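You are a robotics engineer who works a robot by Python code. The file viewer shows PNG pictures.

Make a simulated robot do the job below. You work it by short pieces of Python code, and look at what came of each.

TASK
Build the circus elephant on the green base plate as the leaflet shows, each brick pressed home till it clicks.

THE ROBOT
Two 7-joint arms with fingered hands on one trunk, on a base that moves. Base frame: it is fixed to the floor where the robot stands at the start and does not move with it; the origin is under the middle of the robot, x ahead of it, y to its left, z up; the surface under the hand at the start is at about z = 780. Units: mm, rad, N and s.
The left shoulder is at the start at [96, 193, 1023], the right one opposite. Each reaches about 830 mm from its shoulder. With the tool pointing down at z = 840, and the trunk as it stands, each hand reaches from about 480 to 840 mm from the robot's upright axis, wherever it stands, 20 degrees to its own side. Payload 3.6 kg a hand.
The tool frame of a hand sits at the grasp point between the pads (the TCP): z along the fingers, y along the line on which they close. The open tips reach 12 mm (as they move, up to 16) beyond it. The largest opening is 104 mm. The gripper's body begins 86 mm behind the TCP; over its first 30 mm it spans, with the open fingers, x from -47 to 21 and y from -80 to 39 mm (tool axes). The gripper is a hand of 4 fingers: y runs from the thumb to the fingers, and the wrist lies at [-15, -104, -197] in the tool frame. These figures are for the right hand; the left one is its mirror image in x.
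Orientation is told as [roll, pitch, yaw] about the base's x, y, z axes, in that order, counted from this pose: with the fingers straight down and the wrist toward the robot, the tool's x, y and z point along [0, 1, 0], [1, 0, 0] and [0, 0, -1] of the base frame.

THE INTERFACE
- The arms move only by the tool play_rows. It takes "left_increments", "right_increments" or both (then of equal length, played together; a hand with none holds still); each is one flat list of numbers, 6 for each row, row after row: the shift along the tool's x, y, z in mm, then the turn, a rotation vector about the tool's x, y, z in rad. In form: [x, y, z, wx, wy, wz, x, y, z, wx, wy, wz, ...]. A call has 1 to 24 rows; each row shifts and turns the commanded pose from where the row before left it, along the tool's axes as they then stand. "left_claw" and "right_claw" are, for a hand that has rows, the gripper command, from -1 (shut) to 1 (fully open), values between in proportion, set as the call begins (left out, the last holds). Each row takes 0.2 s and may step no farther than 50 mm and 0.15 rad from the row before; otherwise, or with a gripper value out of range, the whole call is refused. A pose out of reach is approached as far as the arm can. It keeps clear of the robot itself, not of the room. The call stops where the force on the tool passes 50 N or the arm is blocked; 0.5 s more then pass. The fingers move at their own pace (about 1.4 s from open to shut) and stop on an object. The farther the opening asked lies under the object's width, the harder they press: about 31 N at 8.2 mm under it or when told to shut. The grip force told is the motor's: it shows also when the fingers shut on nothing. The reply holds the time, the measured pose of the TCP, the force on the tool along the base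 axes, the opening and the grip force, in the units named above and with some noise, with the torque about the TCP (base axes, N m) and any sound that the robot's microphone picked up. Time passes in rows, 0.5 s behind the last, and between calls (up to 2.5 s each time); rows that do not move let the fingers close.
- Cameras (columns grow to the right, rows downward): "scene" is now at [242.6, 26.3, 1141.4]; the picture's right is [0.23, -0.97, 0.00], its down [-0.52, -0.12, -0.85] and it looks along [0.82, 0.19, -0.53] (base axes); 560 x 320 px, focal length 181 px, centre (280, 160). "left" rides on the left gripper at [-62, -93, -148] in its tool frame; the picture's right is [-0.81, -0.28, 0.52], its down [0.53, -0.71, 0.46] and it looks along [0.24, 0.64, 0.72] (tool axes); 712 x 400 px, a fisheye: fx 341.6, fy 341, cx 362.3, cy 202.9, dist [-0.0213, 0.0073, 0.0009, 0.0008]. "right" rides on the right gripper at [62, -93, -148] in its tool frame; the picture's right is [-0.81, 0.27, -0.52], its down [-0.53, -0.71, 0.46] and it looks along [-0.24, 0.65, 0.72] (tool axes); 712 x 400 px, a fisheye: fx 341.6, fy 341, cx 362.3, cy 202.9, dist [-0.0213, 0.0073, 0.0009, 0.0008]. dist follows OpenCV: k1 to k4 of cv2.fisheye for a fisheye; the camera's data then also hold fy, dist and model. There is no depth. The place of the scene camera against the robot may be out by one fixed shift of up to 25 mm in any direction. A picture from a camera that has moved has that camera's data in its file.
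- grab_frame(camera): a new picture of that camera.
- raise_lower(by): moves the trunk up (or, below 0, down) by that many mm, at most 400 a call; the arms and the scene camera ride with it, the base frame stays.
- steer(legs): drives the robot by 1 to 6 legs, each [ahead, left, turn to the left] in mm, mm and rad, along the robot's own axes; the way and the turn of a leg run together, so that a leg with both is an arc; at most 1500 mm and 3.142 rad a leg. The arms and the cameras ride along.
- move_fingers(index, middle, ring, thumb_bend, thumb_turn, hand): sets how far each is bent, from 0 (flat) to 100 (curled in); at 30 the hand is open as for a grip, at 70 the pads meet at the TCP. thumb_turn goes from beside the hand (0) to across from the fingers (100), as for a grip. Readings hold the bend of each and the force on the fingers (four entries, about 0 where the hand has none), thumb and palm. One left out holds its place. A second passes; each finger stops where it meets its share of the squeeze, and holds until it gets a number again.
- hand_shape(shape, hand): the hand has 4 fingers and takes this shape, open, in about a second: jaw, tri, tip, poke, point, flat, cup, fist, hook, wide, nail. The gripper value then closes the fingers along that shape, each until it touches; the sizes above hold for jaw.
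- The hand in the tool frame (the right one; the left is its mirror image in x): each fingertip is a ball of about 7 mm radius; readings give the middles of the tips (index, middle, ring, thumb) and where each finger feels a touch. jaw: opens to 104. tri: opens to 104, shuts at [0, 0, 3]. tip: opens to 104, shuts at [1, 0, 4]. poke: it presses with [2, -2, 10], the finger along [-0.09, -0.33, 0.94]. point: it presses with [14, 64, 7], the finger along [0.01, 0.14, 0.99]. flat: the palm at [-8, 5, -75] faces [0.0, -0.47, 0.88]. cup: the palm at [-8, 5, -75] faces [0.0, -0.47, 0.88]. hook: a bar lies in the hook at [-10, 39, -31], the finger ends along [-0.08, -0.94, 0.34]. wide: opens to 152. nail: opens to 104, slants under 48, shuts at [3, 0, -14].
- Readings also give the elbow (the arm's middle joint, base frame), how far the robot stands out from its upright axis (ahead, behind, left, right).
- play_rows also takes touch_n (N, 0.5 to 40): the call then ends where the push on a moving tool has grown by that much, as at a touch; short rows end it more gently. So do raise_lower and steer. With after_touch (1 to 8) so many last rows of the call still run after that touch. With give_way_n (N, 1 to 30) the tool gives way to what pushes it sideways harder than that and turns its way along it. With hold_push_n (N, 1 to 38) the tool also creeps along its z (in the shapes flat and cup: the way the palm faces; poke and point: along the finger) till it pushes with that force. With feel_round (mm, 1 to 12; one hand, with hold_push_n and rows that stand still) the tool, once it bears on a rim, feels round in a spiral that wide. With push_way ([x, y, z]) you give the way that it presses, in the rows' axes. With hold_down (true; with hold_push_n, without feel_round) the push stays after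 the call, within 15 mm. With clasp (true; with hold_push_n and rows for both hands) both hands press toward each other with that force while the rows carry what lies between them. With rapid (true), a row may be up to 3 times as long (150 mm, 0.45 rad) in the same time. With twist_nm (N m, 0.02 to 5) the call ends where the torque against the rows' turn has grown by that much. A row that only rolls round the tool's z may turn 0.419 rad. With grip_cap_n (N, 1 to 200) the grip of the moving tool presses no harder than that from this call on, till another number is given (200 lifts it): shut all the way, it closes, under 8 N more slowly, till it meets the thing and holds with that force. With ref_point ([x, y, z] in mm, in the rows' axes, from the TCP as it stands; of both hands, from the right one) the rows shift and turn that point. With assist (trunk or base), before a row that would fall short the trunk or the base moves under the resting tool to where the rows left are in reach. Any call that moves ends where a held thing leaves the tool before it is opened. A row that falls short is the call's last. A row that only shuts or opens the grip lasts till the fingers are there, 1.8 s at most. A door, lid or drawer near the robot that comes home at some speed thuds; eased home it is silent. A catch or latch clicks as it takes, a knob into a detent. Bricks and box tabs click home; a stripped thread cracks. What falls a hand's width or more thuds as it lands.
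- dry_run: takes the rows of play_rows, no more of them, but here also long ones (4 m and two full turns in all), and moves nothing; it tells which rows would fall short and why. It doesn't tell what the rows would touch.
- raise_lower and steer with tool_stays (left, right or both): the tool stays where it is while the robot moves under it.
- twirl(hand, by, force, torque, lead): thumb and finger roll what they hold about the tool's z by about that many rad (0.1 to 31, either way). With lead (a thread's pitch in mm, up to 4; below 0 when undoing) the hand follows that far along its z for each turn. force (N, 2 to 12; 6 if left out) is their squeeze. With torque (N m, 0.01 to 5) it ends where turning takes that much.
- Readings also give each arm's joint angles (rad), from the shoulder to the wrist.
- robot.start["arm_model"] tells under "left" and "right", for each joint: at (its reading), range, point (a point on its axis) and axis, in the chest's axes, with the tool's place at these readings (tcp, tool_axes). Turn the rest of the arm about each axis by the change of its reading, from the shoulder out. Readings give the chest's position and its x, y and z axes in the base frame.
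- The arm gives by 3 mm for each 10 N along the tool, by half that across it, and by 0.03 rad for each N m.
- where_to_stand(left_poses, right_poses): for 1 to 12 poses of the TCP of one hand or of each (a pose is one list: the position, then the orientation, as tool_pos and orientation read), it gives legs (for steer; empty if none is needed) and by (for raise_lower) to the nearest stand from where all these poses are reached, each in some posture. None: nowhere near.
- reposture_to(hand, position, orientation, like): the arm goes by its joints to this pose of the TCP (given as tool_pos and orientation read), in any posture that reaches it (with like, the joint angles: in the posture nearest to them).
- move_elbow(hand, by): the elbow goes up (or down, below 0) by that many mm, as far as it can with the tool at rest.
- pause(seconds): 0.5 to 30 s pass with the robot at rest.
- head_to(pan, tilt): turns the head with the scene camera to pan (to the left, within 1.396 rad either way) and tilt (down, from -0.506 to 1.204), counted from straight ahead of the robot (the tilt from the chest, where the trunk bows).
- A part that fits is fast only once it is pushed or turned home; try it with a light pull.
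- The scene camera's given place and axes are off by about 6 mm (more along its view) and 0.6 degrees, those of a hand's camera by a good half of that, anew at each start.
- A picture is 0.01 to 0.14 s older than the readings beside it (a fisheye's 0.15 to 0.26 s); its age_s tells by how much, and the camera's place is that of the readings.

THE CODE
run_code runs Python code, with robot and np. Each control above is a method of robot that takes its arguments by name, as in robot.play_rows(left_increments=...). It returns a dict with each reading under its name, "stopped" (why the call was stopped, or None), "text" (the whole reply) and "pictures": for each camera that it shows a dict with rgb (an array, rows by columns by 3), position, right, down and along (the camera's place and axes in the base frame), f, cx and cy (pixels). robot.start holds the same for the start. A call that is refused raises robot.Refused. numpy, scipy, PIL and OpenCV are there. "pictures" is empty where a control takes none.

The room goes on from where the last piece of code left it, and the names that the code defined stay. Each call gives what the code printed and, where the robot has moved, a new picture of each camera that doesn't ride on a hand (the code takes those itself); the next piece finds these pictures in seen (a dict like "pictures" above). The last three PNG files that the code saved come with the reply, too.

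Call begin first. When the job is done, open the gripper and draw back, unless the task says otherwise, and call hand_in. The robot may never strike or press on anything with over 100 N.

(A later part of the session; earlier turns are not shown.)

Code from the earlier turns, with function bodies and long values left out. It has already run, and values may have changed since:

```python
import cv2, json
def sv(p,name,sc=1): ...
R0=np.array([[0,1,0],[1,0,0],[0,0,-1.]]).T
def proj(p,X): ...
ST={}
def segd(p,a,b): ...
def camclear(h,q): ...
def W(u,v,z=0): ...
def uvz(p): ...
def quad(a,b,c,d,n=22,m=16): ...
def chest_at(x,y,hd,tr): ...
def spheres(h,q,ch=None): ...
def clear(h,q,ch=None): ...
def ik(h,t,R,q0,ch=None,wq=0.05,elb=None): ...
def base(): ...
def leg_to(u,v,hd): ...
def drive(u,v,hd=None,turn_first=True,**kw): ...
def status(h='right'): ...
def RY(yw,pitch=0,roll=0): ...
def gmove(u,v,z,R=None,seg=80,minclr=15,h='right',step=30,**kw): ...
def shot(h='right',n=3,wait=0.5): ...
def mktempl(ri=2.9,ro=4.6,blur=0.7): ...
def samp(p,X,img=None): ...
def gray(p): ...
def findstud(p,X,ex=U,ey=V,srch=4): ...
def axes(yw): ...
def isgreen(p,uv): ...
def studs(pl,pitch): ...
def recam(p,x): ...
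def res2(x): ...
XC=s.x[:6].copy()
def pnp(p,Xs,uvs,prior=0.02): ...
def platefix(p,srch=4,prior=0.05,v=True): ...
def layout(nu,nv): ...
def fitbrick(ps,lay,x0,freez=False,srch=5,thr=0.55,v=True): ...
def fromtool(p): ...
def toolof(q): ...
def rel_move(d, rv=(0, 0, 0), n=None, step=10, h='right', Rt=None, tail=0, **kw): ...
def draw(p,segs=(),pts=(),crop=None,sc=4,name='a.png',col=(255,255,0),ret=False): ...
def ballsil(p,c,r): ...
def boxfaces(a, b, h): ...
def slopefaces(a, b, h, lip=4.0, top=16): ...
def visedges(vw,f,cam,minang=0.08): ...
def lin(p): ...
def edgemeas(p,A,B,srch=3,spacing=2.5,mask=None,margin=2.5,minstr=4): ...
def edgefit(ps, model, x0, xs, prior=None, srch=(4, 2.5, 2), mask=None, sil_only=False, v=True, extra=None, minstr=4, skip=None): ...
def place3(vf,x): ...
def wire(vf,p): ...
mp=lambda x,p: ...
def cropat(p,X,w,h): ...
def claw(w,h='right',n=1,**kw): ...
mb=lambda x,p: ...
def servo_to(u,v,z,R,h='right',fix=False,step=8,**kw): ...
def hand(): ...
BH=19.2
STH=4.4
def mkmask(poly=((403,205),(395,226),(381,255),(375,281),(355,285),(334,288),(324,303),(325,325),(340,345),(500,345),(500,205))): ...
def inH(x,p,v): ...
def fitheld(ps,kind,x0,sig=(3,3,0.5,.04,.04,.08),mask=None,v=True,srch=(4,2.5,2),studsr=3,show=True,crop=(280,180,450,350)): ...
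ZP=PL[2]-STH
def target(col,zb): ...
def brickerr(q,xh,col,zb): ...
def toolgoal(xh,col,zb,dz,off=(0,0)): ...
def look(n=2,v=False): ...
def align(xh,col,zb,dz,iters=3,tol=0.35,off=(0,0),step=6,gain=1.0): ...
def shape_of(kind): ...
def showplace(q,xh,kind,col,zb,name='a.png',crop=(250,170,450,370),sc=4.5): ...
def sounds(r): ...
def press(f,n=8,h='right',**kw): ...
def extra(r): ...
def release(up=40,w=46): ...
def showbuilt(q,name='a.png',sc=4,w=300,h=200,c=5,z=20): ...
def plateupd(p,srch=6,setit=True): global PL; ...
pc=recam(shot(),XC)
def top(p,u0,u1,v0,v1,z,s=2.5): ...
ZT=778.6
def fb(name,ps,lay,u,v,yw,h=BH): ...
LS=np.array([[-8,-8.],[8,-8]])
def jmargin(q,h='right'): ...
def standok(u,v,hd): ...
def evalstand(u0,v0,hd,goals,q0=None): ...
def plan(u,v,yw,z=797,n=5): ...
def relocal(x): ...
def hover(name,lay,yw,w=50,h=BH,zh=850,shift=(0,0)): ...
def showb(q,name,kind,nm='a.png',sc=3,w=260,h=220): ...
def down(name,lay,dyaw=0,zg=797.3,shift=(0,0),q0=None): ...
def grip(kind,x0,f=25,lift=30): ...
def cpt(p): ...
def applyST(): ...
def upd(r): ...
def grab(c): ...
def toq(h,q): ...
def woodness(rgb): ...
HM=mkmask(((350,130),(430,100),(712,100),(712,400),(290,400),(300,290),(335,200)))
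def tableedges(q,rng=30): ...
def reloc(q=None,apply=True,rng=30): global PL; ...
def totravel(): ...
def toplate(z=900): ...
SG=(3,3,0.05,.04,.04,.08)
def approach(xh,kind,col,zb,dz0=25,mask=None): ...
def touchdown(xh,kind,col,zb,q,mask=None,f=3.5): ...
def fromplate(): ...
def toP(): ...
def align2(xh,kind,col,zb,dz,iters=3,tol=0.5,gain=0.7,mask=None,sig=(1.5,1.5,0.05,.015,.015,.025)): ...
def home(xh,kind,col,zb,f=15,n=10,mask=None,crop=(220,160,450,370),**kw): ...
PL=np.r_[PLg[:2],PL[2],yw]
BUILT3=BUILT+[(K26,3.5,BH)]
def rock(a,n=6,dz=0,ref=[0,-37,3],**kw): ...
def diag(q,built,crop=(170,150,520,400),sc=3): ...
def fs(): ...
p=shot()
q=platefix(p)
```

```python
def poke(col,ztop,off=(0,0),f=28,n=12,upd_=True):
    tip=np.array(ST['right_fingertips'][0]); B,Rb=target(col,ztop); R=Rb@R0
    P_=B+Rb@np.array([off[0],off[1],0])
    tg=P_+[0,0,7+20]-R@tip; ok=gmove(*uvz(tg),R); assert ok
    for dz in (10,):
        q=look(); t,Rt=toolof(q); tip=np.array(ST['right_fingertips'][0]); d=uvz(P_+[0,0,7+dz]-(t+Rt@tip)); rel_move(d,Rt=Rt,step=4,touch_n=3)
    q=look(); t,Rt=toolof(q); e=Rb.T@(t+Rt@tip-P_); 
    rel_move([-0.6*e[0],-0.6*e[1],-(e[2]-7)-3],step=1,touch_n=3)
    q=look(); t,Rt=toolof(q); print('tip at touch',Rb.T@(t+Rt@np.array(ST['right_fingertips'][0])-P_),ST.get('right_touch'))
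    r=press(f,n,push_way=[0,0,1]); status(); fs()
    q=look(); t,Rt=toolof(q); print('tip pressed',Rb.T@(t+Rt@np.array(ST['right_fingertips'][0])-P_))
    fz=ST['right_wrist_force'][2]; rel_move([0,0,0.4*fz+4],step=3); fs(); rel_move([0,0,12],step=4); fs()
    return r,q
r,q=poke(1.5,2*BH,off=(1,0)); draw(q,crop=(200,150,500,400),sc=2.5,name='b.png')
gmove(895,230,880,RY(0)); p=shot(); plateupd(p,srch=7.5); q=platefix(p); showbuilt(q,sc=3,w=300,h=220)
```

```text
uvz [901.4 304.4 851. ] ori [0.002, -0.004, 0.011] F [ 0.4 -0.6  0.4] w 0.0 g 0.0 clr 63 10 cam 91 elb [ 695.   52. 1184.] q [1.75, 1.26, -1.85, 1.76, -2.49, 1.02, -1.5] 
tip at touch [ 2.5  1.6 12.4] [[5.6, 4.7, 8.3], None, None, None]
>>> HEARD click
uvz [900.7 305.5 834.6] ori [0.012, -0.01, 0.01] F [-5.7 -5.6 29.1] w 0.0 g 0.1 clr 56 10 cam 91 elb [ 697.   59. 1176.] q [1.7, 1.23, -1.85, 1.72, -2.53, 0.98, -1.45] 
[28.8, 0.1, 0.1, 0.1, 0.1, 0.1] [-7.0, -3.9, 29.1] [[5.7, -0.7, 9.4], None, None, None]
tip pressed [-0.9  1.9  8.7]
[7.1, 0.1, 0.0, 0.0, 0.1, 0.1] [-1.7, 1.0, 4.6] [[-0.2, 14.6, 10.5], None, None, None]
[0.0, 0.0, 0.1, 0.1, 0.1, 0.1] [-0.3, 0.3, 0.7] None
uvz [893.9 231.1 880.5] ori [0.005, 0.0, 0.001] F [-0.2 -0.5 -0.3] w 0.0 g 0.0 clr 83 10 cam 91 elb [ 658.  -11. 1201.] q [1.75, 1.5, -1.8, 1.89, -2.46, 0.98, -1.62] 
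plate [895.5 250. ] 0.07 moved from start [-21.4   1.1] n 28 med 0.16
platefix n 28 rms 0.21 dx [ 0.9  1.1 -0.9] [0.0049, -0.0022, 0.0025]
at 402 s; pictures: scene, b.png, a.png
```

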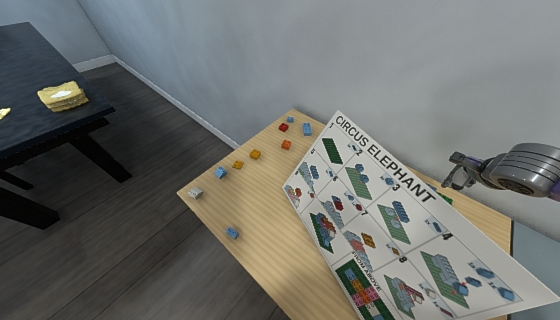

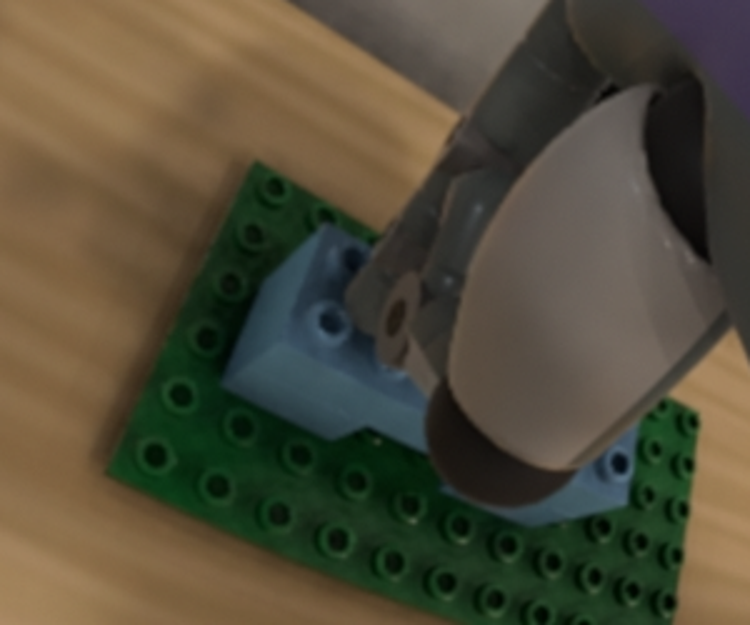

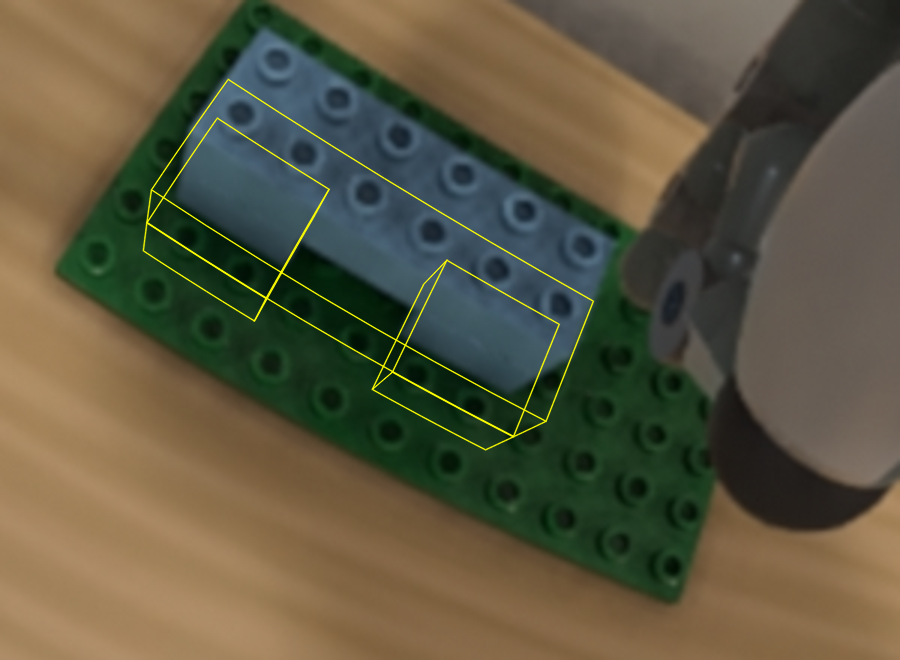

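```python
def classify(q):
    c=cv2.blur(q['rgb'],(5,5)).astype(np.float32)+1
    return (c[...,1]>1.25*c[...,0])&(c[...,1]>1.1*c[...,2]), (c[...,0]>1.12*c[...,1])&(c[...,0]>1.5*c[...,2])&(c[...,1]>1.2*c[...,2])
def platescore(q,x,gw):
    eu,ev=axes(x[3]); a,b=np.meshgrid(np.arange(-70,71,4.),np.arange(-110,111,4.)); X=W(x[0],x[1],ZP-2)+a[...,None]*eu+b[...,None]*ev
    uv=proj(q,X).astype(int); ok=(uv[...,0]>=0)&(uv[...,0]<712)&(uv[...,1]>=0)&(uv[...,1]<400); uu=np.clip(uv[...,0],0,711); vv=np.clip(uv[...,1],0,399)
    ins=(abs(a)<48)&(abs(b)<88)
    return int((gw[0][vv,uu]&ok&~ins).sum()+(gw[1][vv,uu]&ok&ins&~HM[vv,uu]).sum())
_plateupd=plateupd
def plateupd(p,srch=7,setit=True):
    global PL
    q=recam(p,XC); gw=classify(q)
    c=[(platescore(q,PL+[du,dv,0,0],gw)+0.05*np.hypot(du,dv),du,dv) for du in range(-24,25,4) for dv in range(-24,25,4)]
    s0=platescore(q,PL,gw); b=min(c)
    if s0>b[0]+25: print('coarse shift',b,s0); PL=PL+[b[1],b[2],0,0]
    return _plateupd(p,srch=6)
def look(n=2,v=False):
    p=shot(n=n); 
    import io,contextlib
    with contextlib.redirect_stdout(io.StringIO()): plateupd(p)
    return platefix(p,v=v)
plateupd(p); q=platefix(p); print(fitbrick([q],layout(2,6),np.r_[uvz(target(3.5,2*BH+STH)[0]),PL[3]],freez=True),uvz(target(3.5,2*BH+STH)[0])); print(ST['right_fingertips'])
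r,q=poke(5.5,2*BH,off=(0,0))
gmove(895,215,880,RY(0)); p=shot(); plateupd(p); q=platefix(p); showbuilt(q,sc=3,w=300,h=220)
print(fitbrick([q],layout(2,6),np.r_[uvz(target(3.5,2*BH+STH)[0]),PL[3]],freez=True),uvz(target(3.5,2*BH+STH)[0]))
```

```text
coarse shift (np.float64(0.8), 16, 0) 184
plate [911.5 250. ] 0.06 moved from start [-5.4  1.1] n 29 med 0.17
platefix n 29 rms 0.22 dx [ 0.7 -0.2 -0.4] [-0.0003, -0.0022, 0.0002]
fit [911.48, 274.46, 827.98] yaw 0.37 n 12 rms 0.1
[911.5 274.5 828.    0. ] [911.5 274.  827.2]
[[2.3, 0.5, 3.6], [-9.1, -4.3, -46.6], [-24.4, -6.6, -55.3], [5.7, -2.7, -40.3]]
uvz [912.2 239.5 851.2] ori [-0.009, 0.001, -0.005] F [ 0.1 -0.2 -0.5] w 0.0 g 0.1 clr 84 10 cam 91 elb [ 673.   11. 1193.] q [1.7, 1.4, -1.81, 1.76, -2.48, 0.93, -1.6] 
tip at touch [-1.1 -0.  11. ] [[3.8, 2.3, 11.4], None, None, None]
>>> HEARD click, click
uvz [914.8 238.1 832.8] ori [0.002, -0.012, -0.014] F [ 6.2 -5.5 26.7] w 0.0 g 0.1 clr 79 10 cam 91 elb [ 677.   18. 1182.] q [1.65, 1.37, -1.81, 1.71, -2.53, 0.88, -1.53] 
[27.0, 0.0, 0.0, 0.0, 0.0, 0.0] [4.5, -6.9, 26.7] [[6.3, -3.2, 9.3], None, None, None]
tip pressed [-4.1 -0.3 10.4]
[1.8, 0.0, 0.0, 0.0, 0.0, 0.0] [-0.3, 1.2, 2.7] [[5.2, -1.5, 9.6], None, None, None]
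[0.1, 0.0, 0.0, 0.1, 0.0, 0.1] [0.8, 0.6, 0.2] None
uvz [895.5 214.2 882.9] ori [-0.004, -0.005, 0.001] F [ 0.3  0.7 -1. ] w 0.0 g 0.0 clr 85 10 cam 91 elb [ 649.  -22. 1202.] q [1.7, 1.54, -1.74, 1.89, -2.46, 0.96, -1.66] 
plate [909.9 249.9] 0.34 moved from start [-7.  1.] n 41 med 0.14
platefix n 41 rms 0.19 dx [0.1 0.1 0.3] [-0.0001, -0.0006, 0.0002]
fit [909.87, 273.78, 827.04] yaw 0.1 n 12 rms 0.12
[909.9 273.8 827.    0. ] [909.8 273.9 827.2]
at 415 s; pictures: scene, a.png
```

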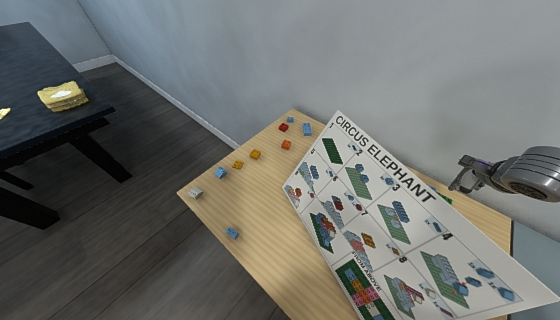

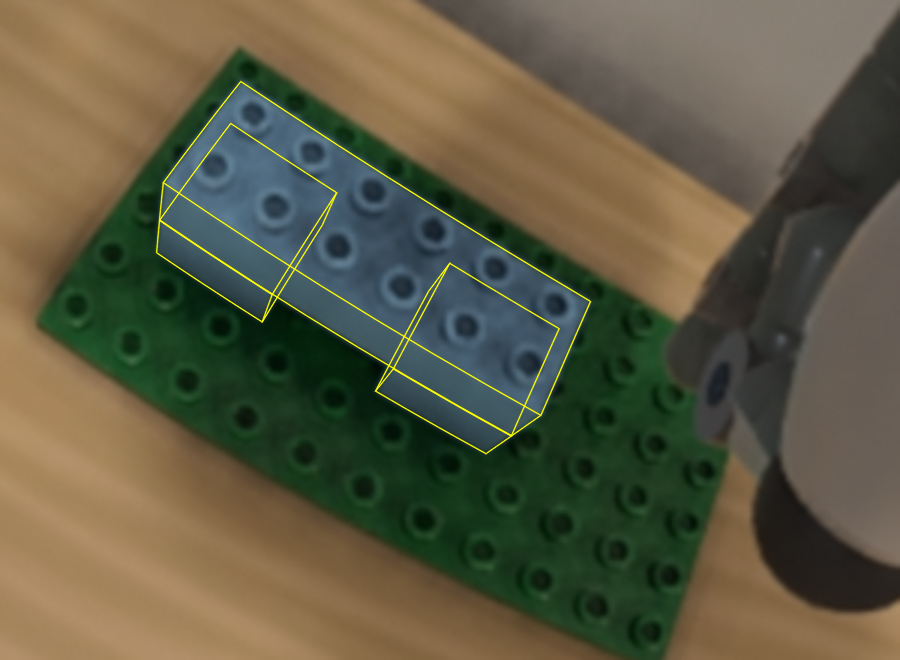

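```python
r,q=poke(1.5,2*BH,off=(0,0),f=32,n=14)
gmove(895,215,880,RY(0)); p=shot(); plateupd(p); q=platefix(p); showbuilt(q,sc=3,w=300,h=220)
for col in(1.5,3.5,5.5): print(fitbrick([q],layout(2,2),np.r_[uvz(target(col,2*BH+STH)[0]),PL[3]],freez=False,v=False)-np.r_[uvz(target(col,2*BH+STH)[0]),PL[3]])
```

```text
uvz [906.9 302.1 851.9] ori [-0.003, 0.002, 0.004] F [-0.2  0.7 -0.4] w 0.0 g 0.1 clr 66 10 cam 91 elb [ 696.   52. 1175.] q [1.66, 1.26, -1.72, 1.73, -2.48, 1.04, -1.55] 
tip at touch [ 3.1 -0.1 11. ] [[3.9, 4.5, 10.9], None, None, None]
uvz [914.2 304.8 835. ] ori [0.01, -0.017, 0.0] F [-1.1 -3.6 31.2] w 0.0 g 0.1 clr 62 10 cam 91 elb [ 694.   60. 1172.] q [1.65, 1.22, -1.77, 1.67, -2.52, 0.98, -1.49] 
[32.7, 0.1, 0.0, 0.1, 0.0, 0.0] [-2.0, -3.2, 31.2] [[4.4, -0.5, 8.7], None, None, None]
tip pressed [ 2.3  2.5 10.5]
[0.3, 0.1, 0.0, 0.0, 0.0, 0.0] [-1.1, 0.4, -0.4] None
[0.0, 0.0, 0.0, 0.0, 0.0, 0.0] [0.5, -0.3, 0.2] None
uvz [893.4 213.2 879.5] ori [0.0, 0.001, -0.004] F [ 0.1  0.2 -1.1] w 0.0 g 0.1 clr 84 10 cam 91 elb [ 651.  -18. 1206.] q [1.66, 1.54, -1.72, 1.9, -2.46, 0.96, -1.65] 
plate [908.7 250.6] 0.73 moved from start [-8.2  1.7] n 40 med 0.24
platefix n 40 rms 0.2 dx [-0.3 -0.2  1.3] [-0.002, -0.0004, -0.0007]
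[ 0.1 -0.   0.  -0. ]
[-0.   0.1 -0.   0. ]
[-0.1  0.  -0.   0. ]
at 431 s; pictures: scene, a.png
```

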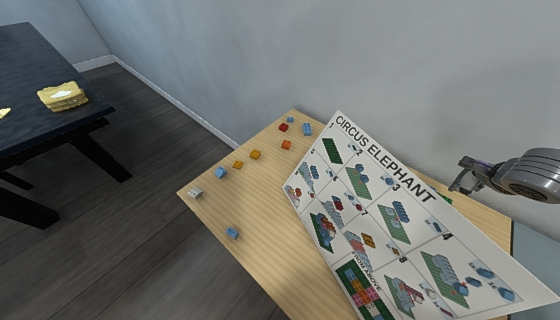

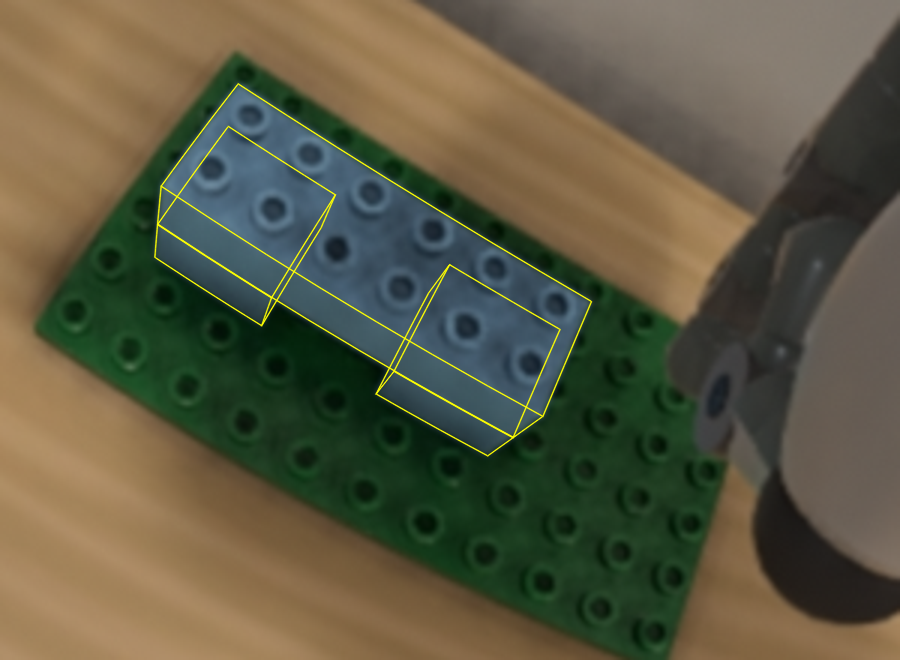

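```python
fromplate(); upd(robot.hand_shape(shape='tip',hand='right')); print(ST['right_fingertips']); claw(50,n=3); print(ST['right_fingertips'],ST['right_width'])
def toleft():
    drive(130,400); drive(110,900,-10,turn_first=False)
toleft(); drive(200,1050,-50); drive(320,1130); status()
for st in [tuple(uvz(base()[0])[:2])+(-50,)]:
    o=evalstand(*st,[(530,806,797,-94)])[0]; print(np.round(o[:4],2).tolist(),np.round(o[4],2).tolist())
gmove(540,730,1050,RY(-70)); gmove(530,790,940,RY(-94))
KT=('slope',180)
q,ok=hover('trunk',-LS,-94.5); showb(q,'trunk',KT)
```

```text
uvz [ 874.5  225.8 1000. ] ori [-0.002, -0.003, 0.005] F [-0.3 -0.3  0.2] w 0.0 g 0.0 clr 120 13 cam 91 elb [ 630.  -40. 1220.] q [1.8, 1.65, -1.48, 2.08, -2.22, 1.26, -1.86] 
uvz [ 833.9  259.3 1151.1] ori [0.0, -0.005, 0.207] F [-0.1  0.4 -1. ] w 0.0 g 0.1 clr 149 3 cam 91 elb [ 643.  -28. 1233.] q [1.99, 1.57, -1.12, 2.13, -1.89, 1.62, -2.15] 
uvz [ 792.5  378.1 1160.5] ori [0.009, 0.002, 0.549] F [0.1 1.3 0. ] w 0.0 g 0.1 clr 132 3 cam 91 elb [ 698.   45. 1237.] q [2.04, 1.28, -1.14, 2.11, -1.84, 1.61, -2.2] 
[[0.0, 56.1, 2.7], [-9.1, -4.3, -46.6], [-24.4, -6.6, -55.3], [1.3, -55.9, 3.5]]
[[0.1, 33.0, 3.7], [-9.1, -4.3, -46.6], [-24.4, -6.6, -55.3], [-0.1, -33.3, 3.3]] 50.1
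base [134.1 403.1   0. ] 26.2 None 442.5
base [117.8 895.9   0. ] -10.5 None 448.2
base [ 200.4 1049.6    0. ] -50.4 None 452.6
base [ 318.3 1134.1    0. ] -50.5 None 454.8
uvz [ 522.3  616.2 1160.9] ori [0.01, 0.001, -0.793] F [ 0.1 -1.3 -0.3] w 49.7 g 0.0 clr 244 16 cam 91 elb [ 177.  635. 1238.] q [2.04, 1.28, -1.14, 2.11, -1.84, 1.61, -2.2] 
[0.0, 182.69, 0.11, 91.23] [2.0, 0.27, -2.46, 2.09, -2.15, 1.47, -0.06]
uvz [ 538.4  729.  1047.1] ori [0.0, -0.003, -1.22] F [-1.2 -0.2  0.1] w 49.7 g 0.1 clr 227 16 cam 91 elb [ 278.  628. 1221.] q [1.98, 0.97, -1.47, 2.43, -2.09, 1.92, -1.2] 
uvz [528.7 788.7 938.3] ori [0.0, -0.004, -1.644] F [-0.8  0.6 -0.3] w 49.7 g 0.1 clr 227 16 cam 91 elb [ 388.  656. 1227.] q [2.04, 0.6, -1.97, 2.36, -2.01, 1.89, -0.34] 
uvz [529.4 805.5 931.4] ori [0.001, -0.003, -1.649] F [1.1 0.4 0.6] w 49.7 g 0.0 clr 236 16 cam 91 elb [ 407.  667. 1229.] q [2.06, 0.52, -2.01, 2.35, -1.97, 1.87, -0.26] 
uvz [520.8 815.5 850.4] ori [0.003, 0.004, -1.65] F [ 0.4 -0.5  0. ] w 49.7 g 0.1 clr 215 16 cam 91 elb [ 429.  683. 1185.] q [1.92, 0.43, -2.2, 2.25, -2.15, 1.75, -0.14] 
fit [531.63, 804.0, 801.8] yaw -93.43 n 2 rms 0.13
at 462 s; pictures: scene, a.png
```

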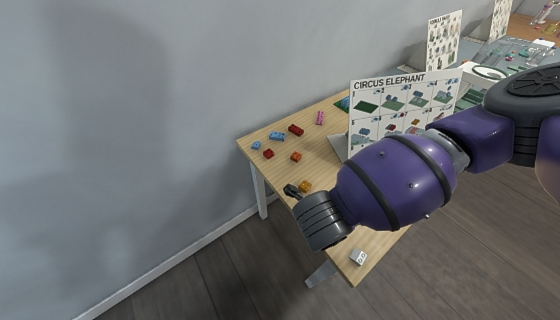

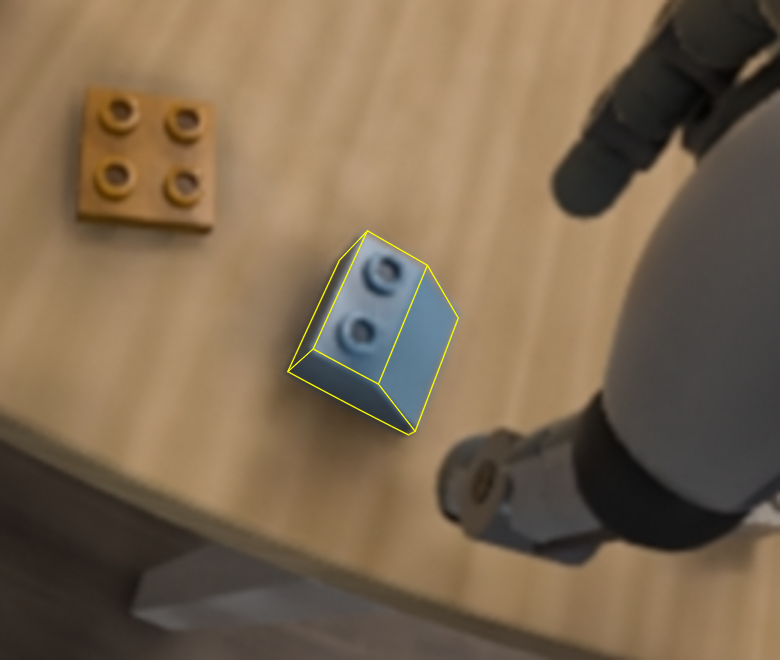

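```python
q,ok=down('trunk',-LS,shift=(0,2.5),zg=796.5)
if ok: xh,q2=grip(KT,[0,-2.5,0,0,0,0],f=20)
```

```text
fit [531.71, 804.72, 801.8] yaw -93.38 n 2 rms 0.15
uvz [532.4 805.5 797.6] ori [0.001, 0.004, -1.633] F [-0.6 -0.3  0.3] w 49.7 g 0.1 clr 181 16 cam 91 elb [ 433.  691. 1160.] q [1.84, 0.39, -2.27, 2.09, -2.26, 1.64, -0.19] 
tool [535.  805.3 797.2] [  0.1   0.2 -93.5] brick [534.2 804.6]
{'wrist_force': [0.5, -0.2, 1.2], 'moment': [0.0, -0.01, 0.04], 'width': 23.8, 'finger_force': 19.9, 'bend': [60.0, 100.0, 100.0, 60.0, 100.0], 'finger forces': [18.7, 0.0, 0.0, 0.0, 18.8, 0.0], 'fingertips': [[-0.4, 19.1, 5.2], [-9.2, -3.4, -57.4], [-25.3, -3.5, -64.6], [0.1, -21.4, 2.8]], 'touch': [[-0.4, 14.7, 4.5], None, None, [0.1, -15.7, 2.6]]} []
{'wrist_force': [0.5, 0.2, -0.9], 'moment': [0.05, 0.01, -0.02], 'width': 23.3, 'finger_force': 20.5, 'bend': [60.0, 100.0, 100.0, 60.0, 100.0], 'finger forces': [18.9, 0.1, 0.1, 0.0, 18.8, 0.1], 'fingertips': [[-0.4, 19.1, 5.2], [-9.2, -3.4, -57.4], [-25.3, -3.5, -64.6], [0.1, -21.4, 2.8]], 'touch': [[0.0, 16.1, 4.6], None, None, [-0.9, -15.5, 3.2]]} []
held [0.11, -3.03, -19.01] rot deg [-0.12, 0.59, -0.11] studs 2 res [ 0.2 -0.5 -0.   0.1]
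at 473 s; pictures: scene, a.png
```

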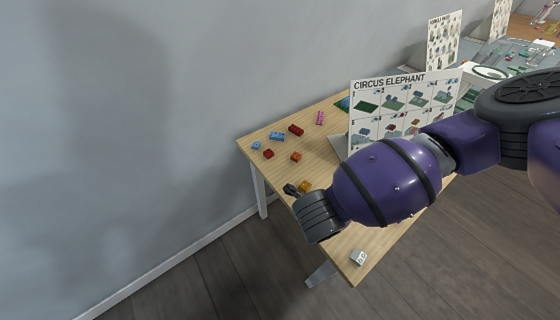

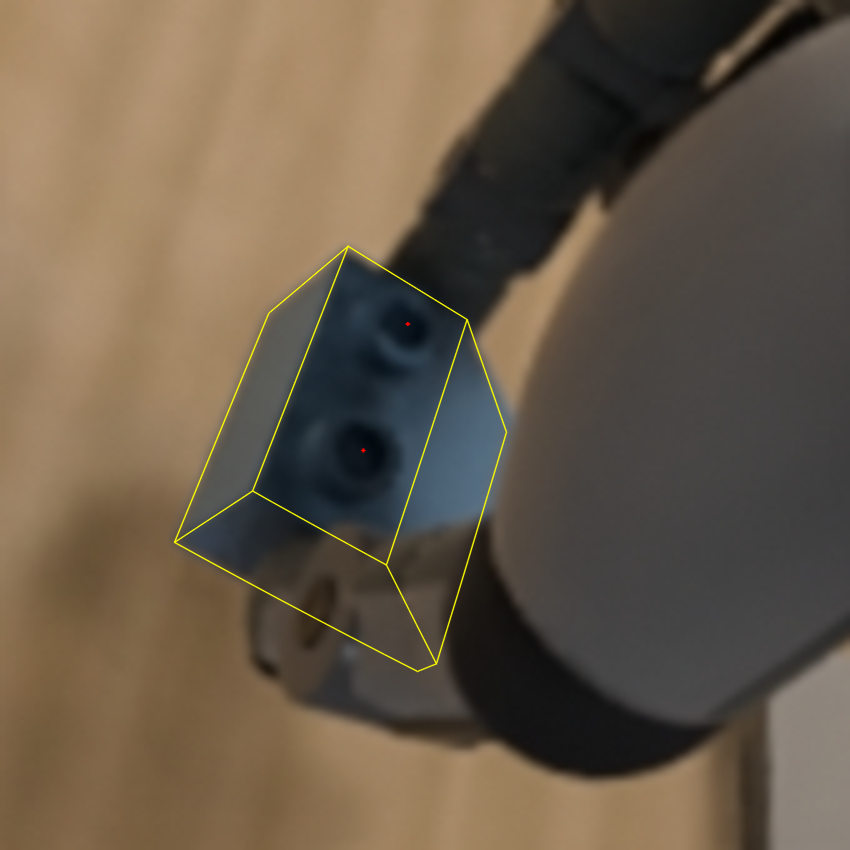

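```python
def ms(x,p):
    v,f=slopefaces(31.5,31.5,BH-0.3,x[4],15.75); return place3((v*[-1,-1,1],f),[x[0],x[1],x[2],x[3]])
for nm,x0 in(('trunk',[530,806,ZT,np.radians(-94),5]),('white',[428.6,801.2,ZT,np.radians(101.5),5])):
    xx=edgefit([pc,q] if nm=='xx' else [pc],ms,x0,[1,1,1,.02,1],prior=np.array([0,0,1,0,0.01]))
LIP=5.0
gmove(530,790,950); gmove(540,730,1100,RY(-70)); totravel(); toP(); toplate()
def approach(xh,kind,col,zb,dz0=22,mask=None,zs=45):
    q=look(); xh=fitheld([q],kind,xh,sig=SG,show=False,mask=mask)
    tg,Rg=toolgoal(xh,col,zb,max(dz0,zs)); ok=gmove(*uvz(tg),Rg)
    assert ok
    xh,q=align2(xh,kind,col,zb,dz0,iters=1,mask=mask)
    xh,q=align2(xh,kind,col,zb,7.5,iters=4,mask=mask)
    return xh,q
p=shot(); plateupd(p)
xh,q=approach(xh,KT,8.5,0,dz0=25,zs=55)
showplace(q,xh,KT,8.5,0,sc=3.5); status()
```

```text
edgefit [530.023, 806.09, 778.457, -1.626, 6.857] n 79 med 0.11
edgefit [428.728, 801.476, 778.461, 1.755, 6.61] n 80 med 0.18
uvz [532.7 789.5 950.2] ori [-0.005, 0.008, -1.632] F [ 0.5 -0.4  0.7] w 23.3 g 19.7 clr 229 16 cam 91 elb [ 390.  664. 1266.] q [2.19, 0.56, -2.08, 2.36, -1.92, 1.77, -0.33] 
uvz [ 539.4  730.4 1099.5] ori [0.0, 0.001, -1.224] F [-0.  -0.7 -1. ] w 22.3 g 19.8 clr 251 16 cam 91 elb [ 264.  645. 1332.] q [2.58, 0.93, -1.91, 2.39, -1.81, 1.69, -1.15] 
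uvz [ 527.5  617.4 1158.5] ori [0.004, -0.002, -0.795] F [-0.8  0.1  0. ] w 22.4 g 19.9 clr 240 16 cam 91 elb [ 166.  644. 1283.] q [2.62, 1.28, -1.81, 2.11, -1.77, 1.44, -2.14] 
base [ 202.4 1041.8    0. ] -50.5 None 482.4
base [103.7 928.4   0. ] -50.6 None 484.2
base [103.9 333.6   0. ] 25.0 None 492.1
base [196.7 303.9   0. ] 24.6 None 493.9
base [248.6 298.    0. ] 24.9 None 495.3
uvz [ 795.9  371.8 1158. ] ori [0.007, 0.0, 0.521] F [ 0.5  1.3 -0.2] w 22.3 g 20.0 clr 134 16 cam 91 elb [ 680.   24. 1280.] q [2.62, 1.28, -1.81, 2.11, -1.77, 1.44, -2.14] 
uvz [ 850.2  258.4 1148.5] ori [-0.001, 0.005, 0.179] F [-0.6 -0.2 -0.6] w 22.3 g 19.8 clr 153 3 cam 91 elb [ 648.  -26. 1241.] q [2.6, 1.51, -1.77, 2.05, -1.9, 1.6, -2.15] 
uvz [880.1 227.1 998.1] ori [0.007, -0.002, -0.001] F [-0.2  0.6 -0.3] w 22.5 g 20.3 clr 123 13 cam 91 elb [ 634.  -41. 1216.] q [2.27, 1.61, -1.93, 2.05, -2.23, 1.27, -1.87] 
uvz [893.5 200.8 899.7] ori [0.0, 0.008, 0.0] F [ 0.4 -0.1 -0.8] w 22.5 g 20.1 clr 94 10 cam 91 elb [ 638.  -33. 1208.] q [2.06, 1.57, -2.05, 1.92, -2.4, 0.98, -1.73] 
plate [907.5 251.6] 0.66 moved from start [-9.4  2.7] n 40 med 0.18
held [-0.54, -2.58, -19.01] rot deg [0.43, 0.58, -0.71] studs 2 res [ 1.1 -0.1 -0.1 -0. ]
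uvz [910.2 197.3 855.1] ori [-0.01, -0.01, 0.017] F [ 0.7 -0.4  0.5] w 22.5 g 20.5 clr 92 10 cam 91 elb [ 653.  -18. 1206.] q [1.96, 1.48, -2.1, 1.79, -2.49, 0.84, -1.63] 
 err [-0.82, -0.02, 54.31] [-1.15, 0.26, 2.11] held [-0.39, -3.84] [-0.4, 0.7, 1.9]
 err [0.24, 1.14, 25.46] [0.51, -0.45, -0.57] held [-0.51, -2.74] [0.1, 0.4, 1.2]
 err [0.22, 1.22, 25.84] [0.53, -0.81, -0.72] held [-0.49, -2.72] [0.1, 0.1, 1.1]
 err [0.27, -0.11, 7.88] [-0.3, -0.29, -0.07] held [-0.37, -2.8] [0.0, 0.0, 1.2]
uvz [910.6 196.3 810.5] ori [-0.001, -0.001, -0.009] F [ 0.7 -0.3  0.5] w 22.8 g 19.4 clr 85 9 cam 91 elb [ 668.    7. 1189.] q [1.84, 1.39, -2.12, 1.69, -2.58, 0.75, -1.46]
at 508 s; pictures: scene, a.png
```

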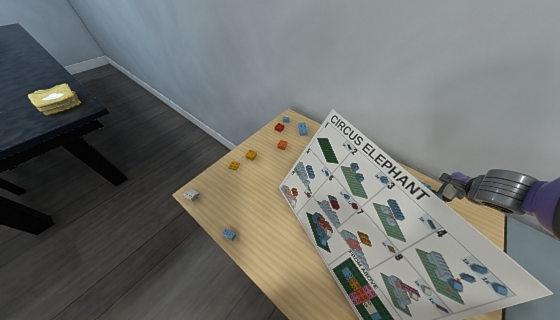

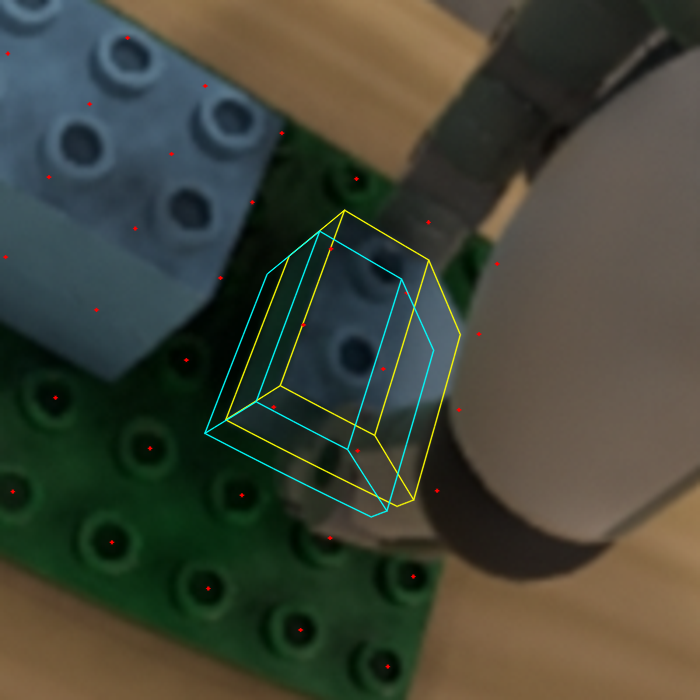

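```python
LIP=6.4
def pushin(xh,kind,col,zb,f=16,dmax=10,mask=None,crop=(220,160,450,370),**kw):
    r=rel_move([0,0,-dmax],step=1,touch_n=f,**kw); status(); hand()
    q=look(); xh2=fitheld([q],kind,xh,sig=SG,show=False,mask=mask); e,a=brickerr(q,xh2,col,zb); print('pressed',e.round(2).tolist(),a.round(2).tolist(),ST['right_mean force'])
    showplace(q,xh2,kind,col,zb,sc=3.5,crop=crop); return r,xh2,q
xh,q=touchdown(xh,KT,8.5,0,q); e,a=brickerr(q,xh,8.5,0)
if np.hypot(e[0],e[1])<1.3: r,xh,q=pushin(xh,KT,8.5,0)
else: showplace(q,xh,KT,8.5,0,sc=3.5)
```

```text
uvz [911.3 197.1 807. ] ori [-0.002, -0.001, -0.01] F [-0.2  0.4  1.1] w 22.5 g 20.0 clr 84 9 cam 91 elb [ 674.    6. 1192.] q [1.83, 1.38, -2.12, 1.68, -2.59, 0.75, -1.44] stopped in row 8 (right hand): the force on the tool changed by as much as was asked; the commanded pose now lies on the row's line, as far along as the tool got
held [-0.39, -2.16, -19.01] rot deg [-0.17, -0.62, -1.7] studs 2 res [-0.2 -1.  -0.6  0. ]
at touch [0.09, 1.45, 4.43] [-0.48, -1.02, -3.06]
at 510 s; pictures: scene, a.png
```

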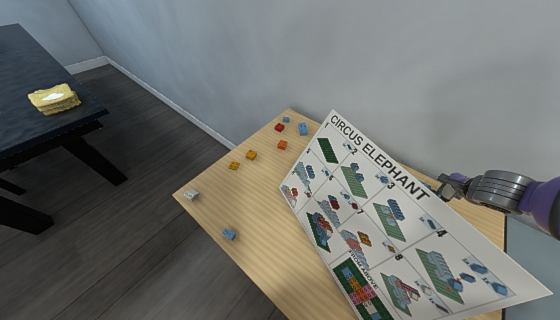

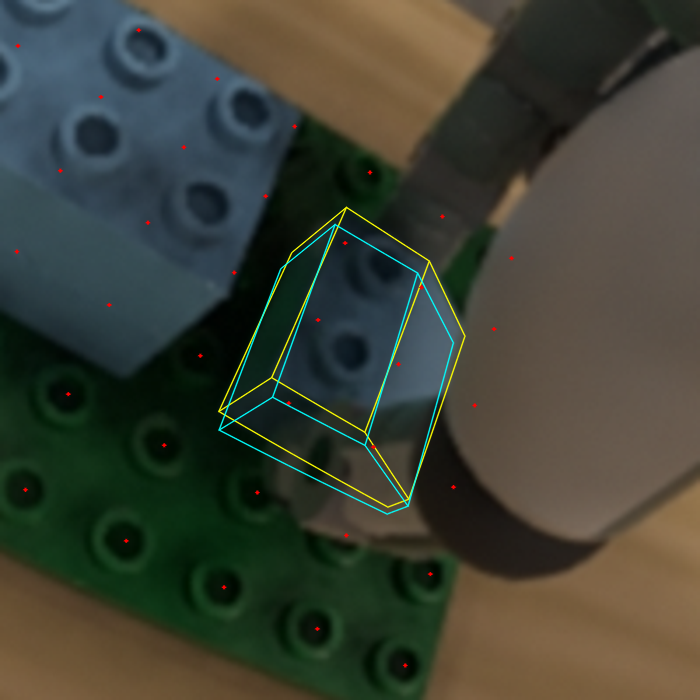

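```python
def seat(xh,kind,col,zb,mask=None,tries=3,tolp=1.0,tola=2.0):
    for i in range(tries):
        rel_move([0,0,3],n=2)
        xh,q=align2(xh,kind,col,zb,6.5,iters=3,mask=mask,sig=(1.5,1.5,0.05,.015,.015,.05),tol=0.6)
        xh,q=touchdown(xh,kind,col,zb,q,mask=mask); e,a=brickerr(q,xh,col,zb)
        if np.hypot(e[0],e[1])<tolp and abs(a[2])<tola: return xh,q,True
    return xh,q,False
xh,q,ok=seat(xh,KT,8.5,0)
if ok: r,xh,q=pushin(xh,KT,8.5,0)
else: showplace(q,xh,KT,8.5,0,sc=3.5)
```

```text
err [-0.51, 1.3, 6.92] [-0.03, -0.89, -1.8] held [-0.35, -2.4] [0.3, -0.5, -0.5]
 err [0.14, 0.93, 6.78] [0.4, -0.41, 0.02] held [-0.19, -2.36] [0.3, -0.6, -0.2]
 err [-0.2, -0.71, 6.78] [-0.45, 0.2, 1.02] held [-0.21, -2.88] [-0.1, -0.4, 0.9]
 err [0.14, -0.47, 6.91] [-0.19, -0.17, 1.37] held [-0.15, -3.2] [-0.2, -0.4, 1.7]
uvz [911.7 196.4 806.3] ori [0.004, 0.007, 0.008] F [1.  0.5 0.4] w 22.6 g 19.8 clr 86 9 cam 91 elb [ 670.    5. 1190.] q [1.82, 1.38, -2.12, 1.67, -2.57, 0.72, -1.47] stopped in row 8 (right hand): the force on the tool changed by as much as was asked; the commanded pose now lies on the row's line, as far along as the tool got
held [-0.16, -2.87, -19.01] rot deg [-0.27, -0.4, 0.64] studs 2 res [ 0.  -0.8 -0.3  0. ]
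at touch [0.04, 0.37, 3.43] [-0.25, -0.15, 0.16]
uvz [911.4 197.8 804.1] ori [0.006, 0.0, 0.007] F [ 0.5 -0.1 14.2] w 22.5 g 20.6 clr 84 9 cam 91 elb [ 672.   10. 1188.] q [1.8, 1.38, -2.11, 1.66, -2.59, 0.71, -1.45] 
{'wrist_force': [0.5, -0.2, 14.2], 'moment': [0.01, -0.03, 0.01], 'width': 22.5, 'finger_force': 20.6, 'bend': [61.0, 100.0, 100.0, 60.0, 100.0], 'finger forces': [23.7, 0.1, 0.0, 0.1, 21.8, 0.1], 'fingertips': [[0.1, 18.3, 3.3], [-9.2, -3.4, -57.4], [-25.3, -3.5, -64.6], [-0.1, -20.8, 3.4]], 'touch': [[0.7, 14.9, 4.3], None, None, [-0.3, -17.4, 3.0]]} []
held [0.44, -3.78, -19.01] rot deg [-1.96, -0.52, 0.62] studs 2 res [-0.  -0.7 -0.8 -0. ]
pressed [0.62, 0.04, 0.02] [-1.96, -0.61, 0.09] [-0.45, -1.09, 14.01]
at 520 s; pictures: scene, a.png
```

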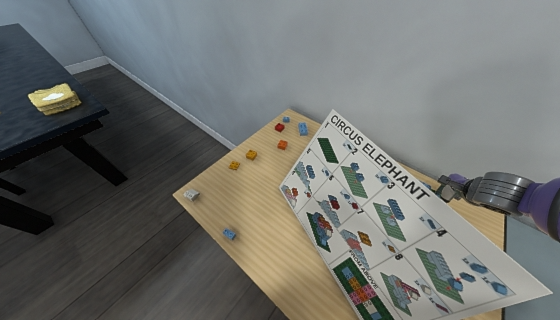

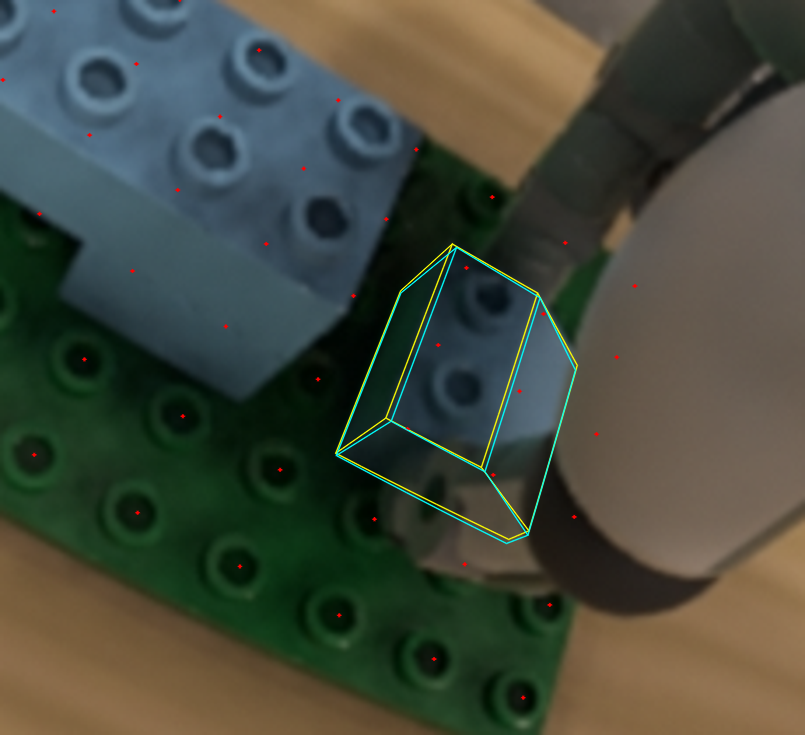

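```python
r,xh,q=pushin(xh,KT,8.5,0,f=7,dmax=3,grip_cap_n=26)
```

```text
uvz [911.8 197.4 804.5] ori [0.003, 0.005, 0.006] F [ 1.2 -0.5  2.5] w 22.2 g 26.4 clr 84 9 cam 91 elb [ 672.    5. 1189.] q [1.8, 1.38, -2.11, 1.66, -2.58, 0.72, -1.46] stopped in row 3 (right hand): the force on the tool changed by as much as was asked; the commanded pose now lies on the row's line, as far along as the tool got
{'wrist_force': [1.0, -0.8, 2.5], 'moment': [-0.03, -0.01, -0.08], 'width': 22.2, 'finger_force': 26.4, 'bend': [61.0, 100.0, 100.0, 60.0, 100.0], 'finger forces': [25.9, 0.0, 0.0, 0.0, 25.2, 0.0], 'fingertips': [[0.7, 17.7, 5.1], [-9.2, -3.4, -57.4], [-25.3, -3.5, -64.6], [-0.1, -20.8, 3.4]], 'touch': [[0.6, 15.4, 4.0], None, None, [0.0, -17.3, 3.0]]} []
held [0.29, -2.74, -19.0] rot deg [-1.3, -0.6, 1.42] studs 2 res [-0.1 -0.6 -0.7 -0. ]
pressed [0.33, 0.19, 0.52] [-1.34, -0.74, 0.03] [0.7, -0.41, 3.35]
at 522 s; pictures: scene, a.png
```

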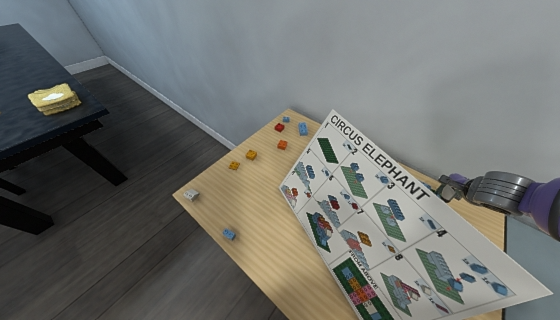

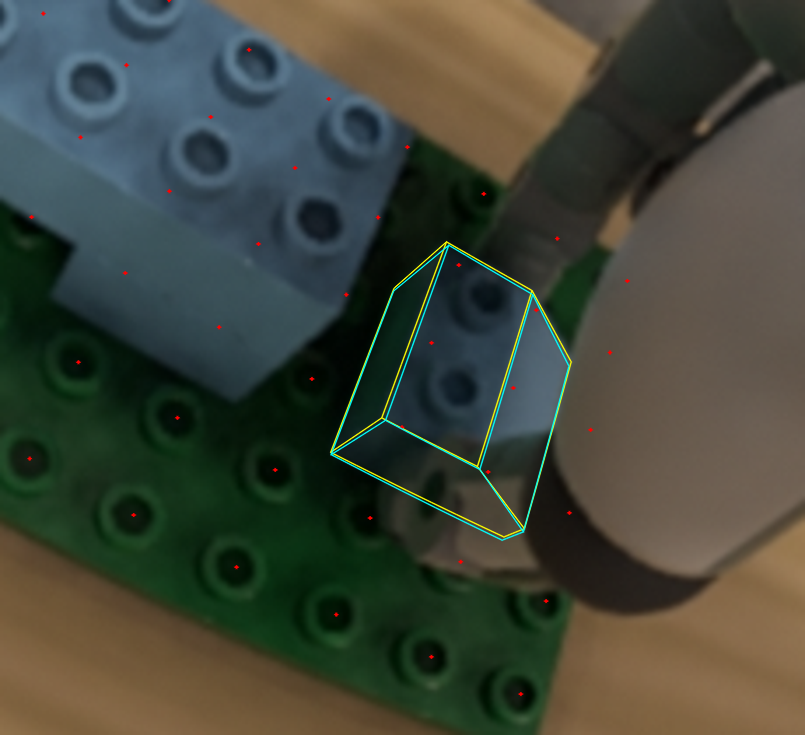

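```python
def pushin(xh,kind,col,zb,ds=(8,2),fmax=19,mask=None,crop=(220,160,450,370),**kw):
    for d in ds:
        r=rel_move([0,0,-d],step=1.5,**kw); print('F',ST['right_wrist_force'],ST['right_width'])
        if r.get('heard') or ST['right_wrist_force'][2]>fmax: break
    status(); hand()
    q=look(); xh2=fitheld([q],kind,xh,sig=SG,show=False,mask=mask); e,a=brickerr(q,xh2,col,zb); print('pressed',e.round(2).tolist(),a.round(2).tolist(),ST['right_mean force'])
    showplace(q,xh2,kind,col,zb,sc=3,crop=crop); return r,xh2,q
r,xh,q=pushin(xh,KT,8.5,0,ds=(6,2,1.5))
```

```text
F [0.3, -1.2, 14.2] 22.2
F [-2.0, -1.4, 18.9] 22.3
F [-3.0, -1.3, 22.5] 22.3
uvz [910.6 196.8 802.8] ori [0.008, 0.006, 0.002] F [-2.6 -2.  22.5] w 22.3 g 26.4 clr 85 9 cam 91 elb [ 674.    9. 1188.] q [1.8, 1.37, -2.1, 1.65, -2.57, 0.71, -1.46] 
{'wrist_force': [-3.0, -1.3, 22.5], 'moment': [0.09, 0.1, -0.07], 'width': 22.3, 'finger_force': 26.4, 'bend': [62.0, 100.0, 100.0, 60.0, 100.0], 'finger forces': [33.5, 0.0, 0.0, 0.0, 34.7, 0.0], 'fingertips': [[0.7, 17.7, 5.1], [-9.2, -3.4, -57.4], [-25.3, -3.5, -64.6], [-0.1, -20.8, 3.4]], 'touch': [[1.9, 15.4, 5.7], None, None, [1.3, -17.6, 4.9]]} []
held [0.58, -3.25, -19.0] rot deg [-1.33, -1.16, 1.92] studs 2 res [-0.1 -0.7 -0.5  0. ]
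pressed [0.8, -0.0, -0.33] [-1.11, -0.96, 0.29] [-1.99, -2.31, 21.96]
at 525 s; pictures: scene, a.png
```

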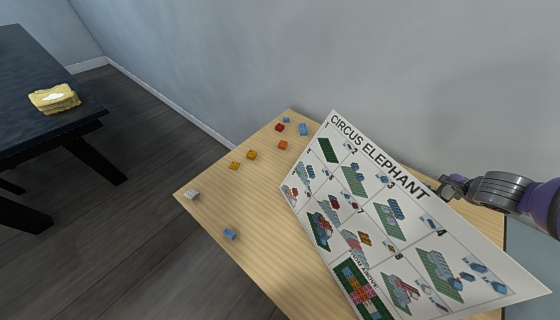

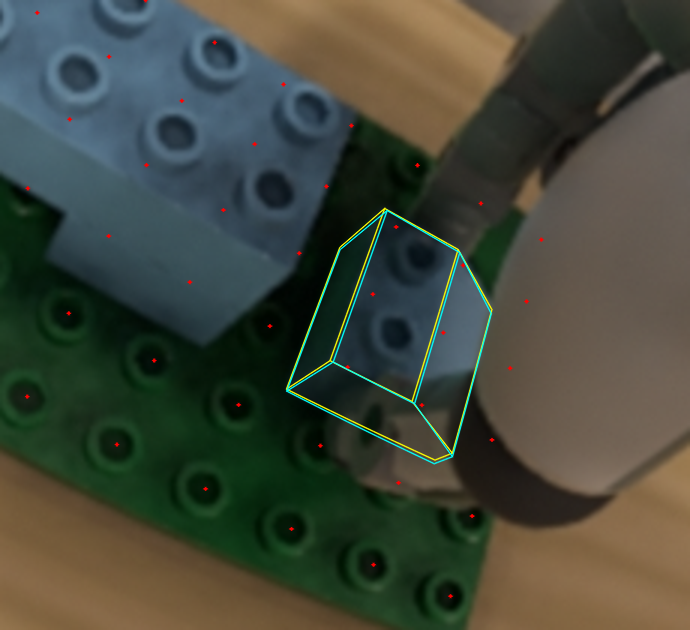

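```python
for i in range(3):
    r=rel_move([-0.3,-1.3,0],n=2); print(uvz(ST['right_wrist_force']),ST['right_touch'],ST['right_width'])
    if r.get('heard'): break
q=look(); xh2=fitheld([q],KT,xh,sig=SG,show=False); print(brickerr(q,xh2,8.5,0),PL); showplace(q,xh2,KT,8.5,0,sc=3)
```

```text
[-0.6 -1.6 21. ] [[1.9, 14.8, 5.1], None, None, [0.2, -17.8, 3.7]] 22.3
[-0.6  0.2 21.7] [[2.6, 14.9, 5.0], None, None, [0.5, -18.5, 4.9]] 22.6
[ 1.   0.9 20.4] [[1.6, 14.8, 4.5], None, None, [1.0, -18.2, 4.9]] 22.6
held [0.73, -2.87, -19.0] rot deg [-1.37, -0.87, 1.59] studs 2 res [-0.  -0.5 -0.5 -0. ]
(array([ 0.7, -0. , -0.3]), array([-0.9, -0.7,  0.1])) [908.4 251.5 788.8   0. ]
at 527 s; pictures: scene, a.png
```

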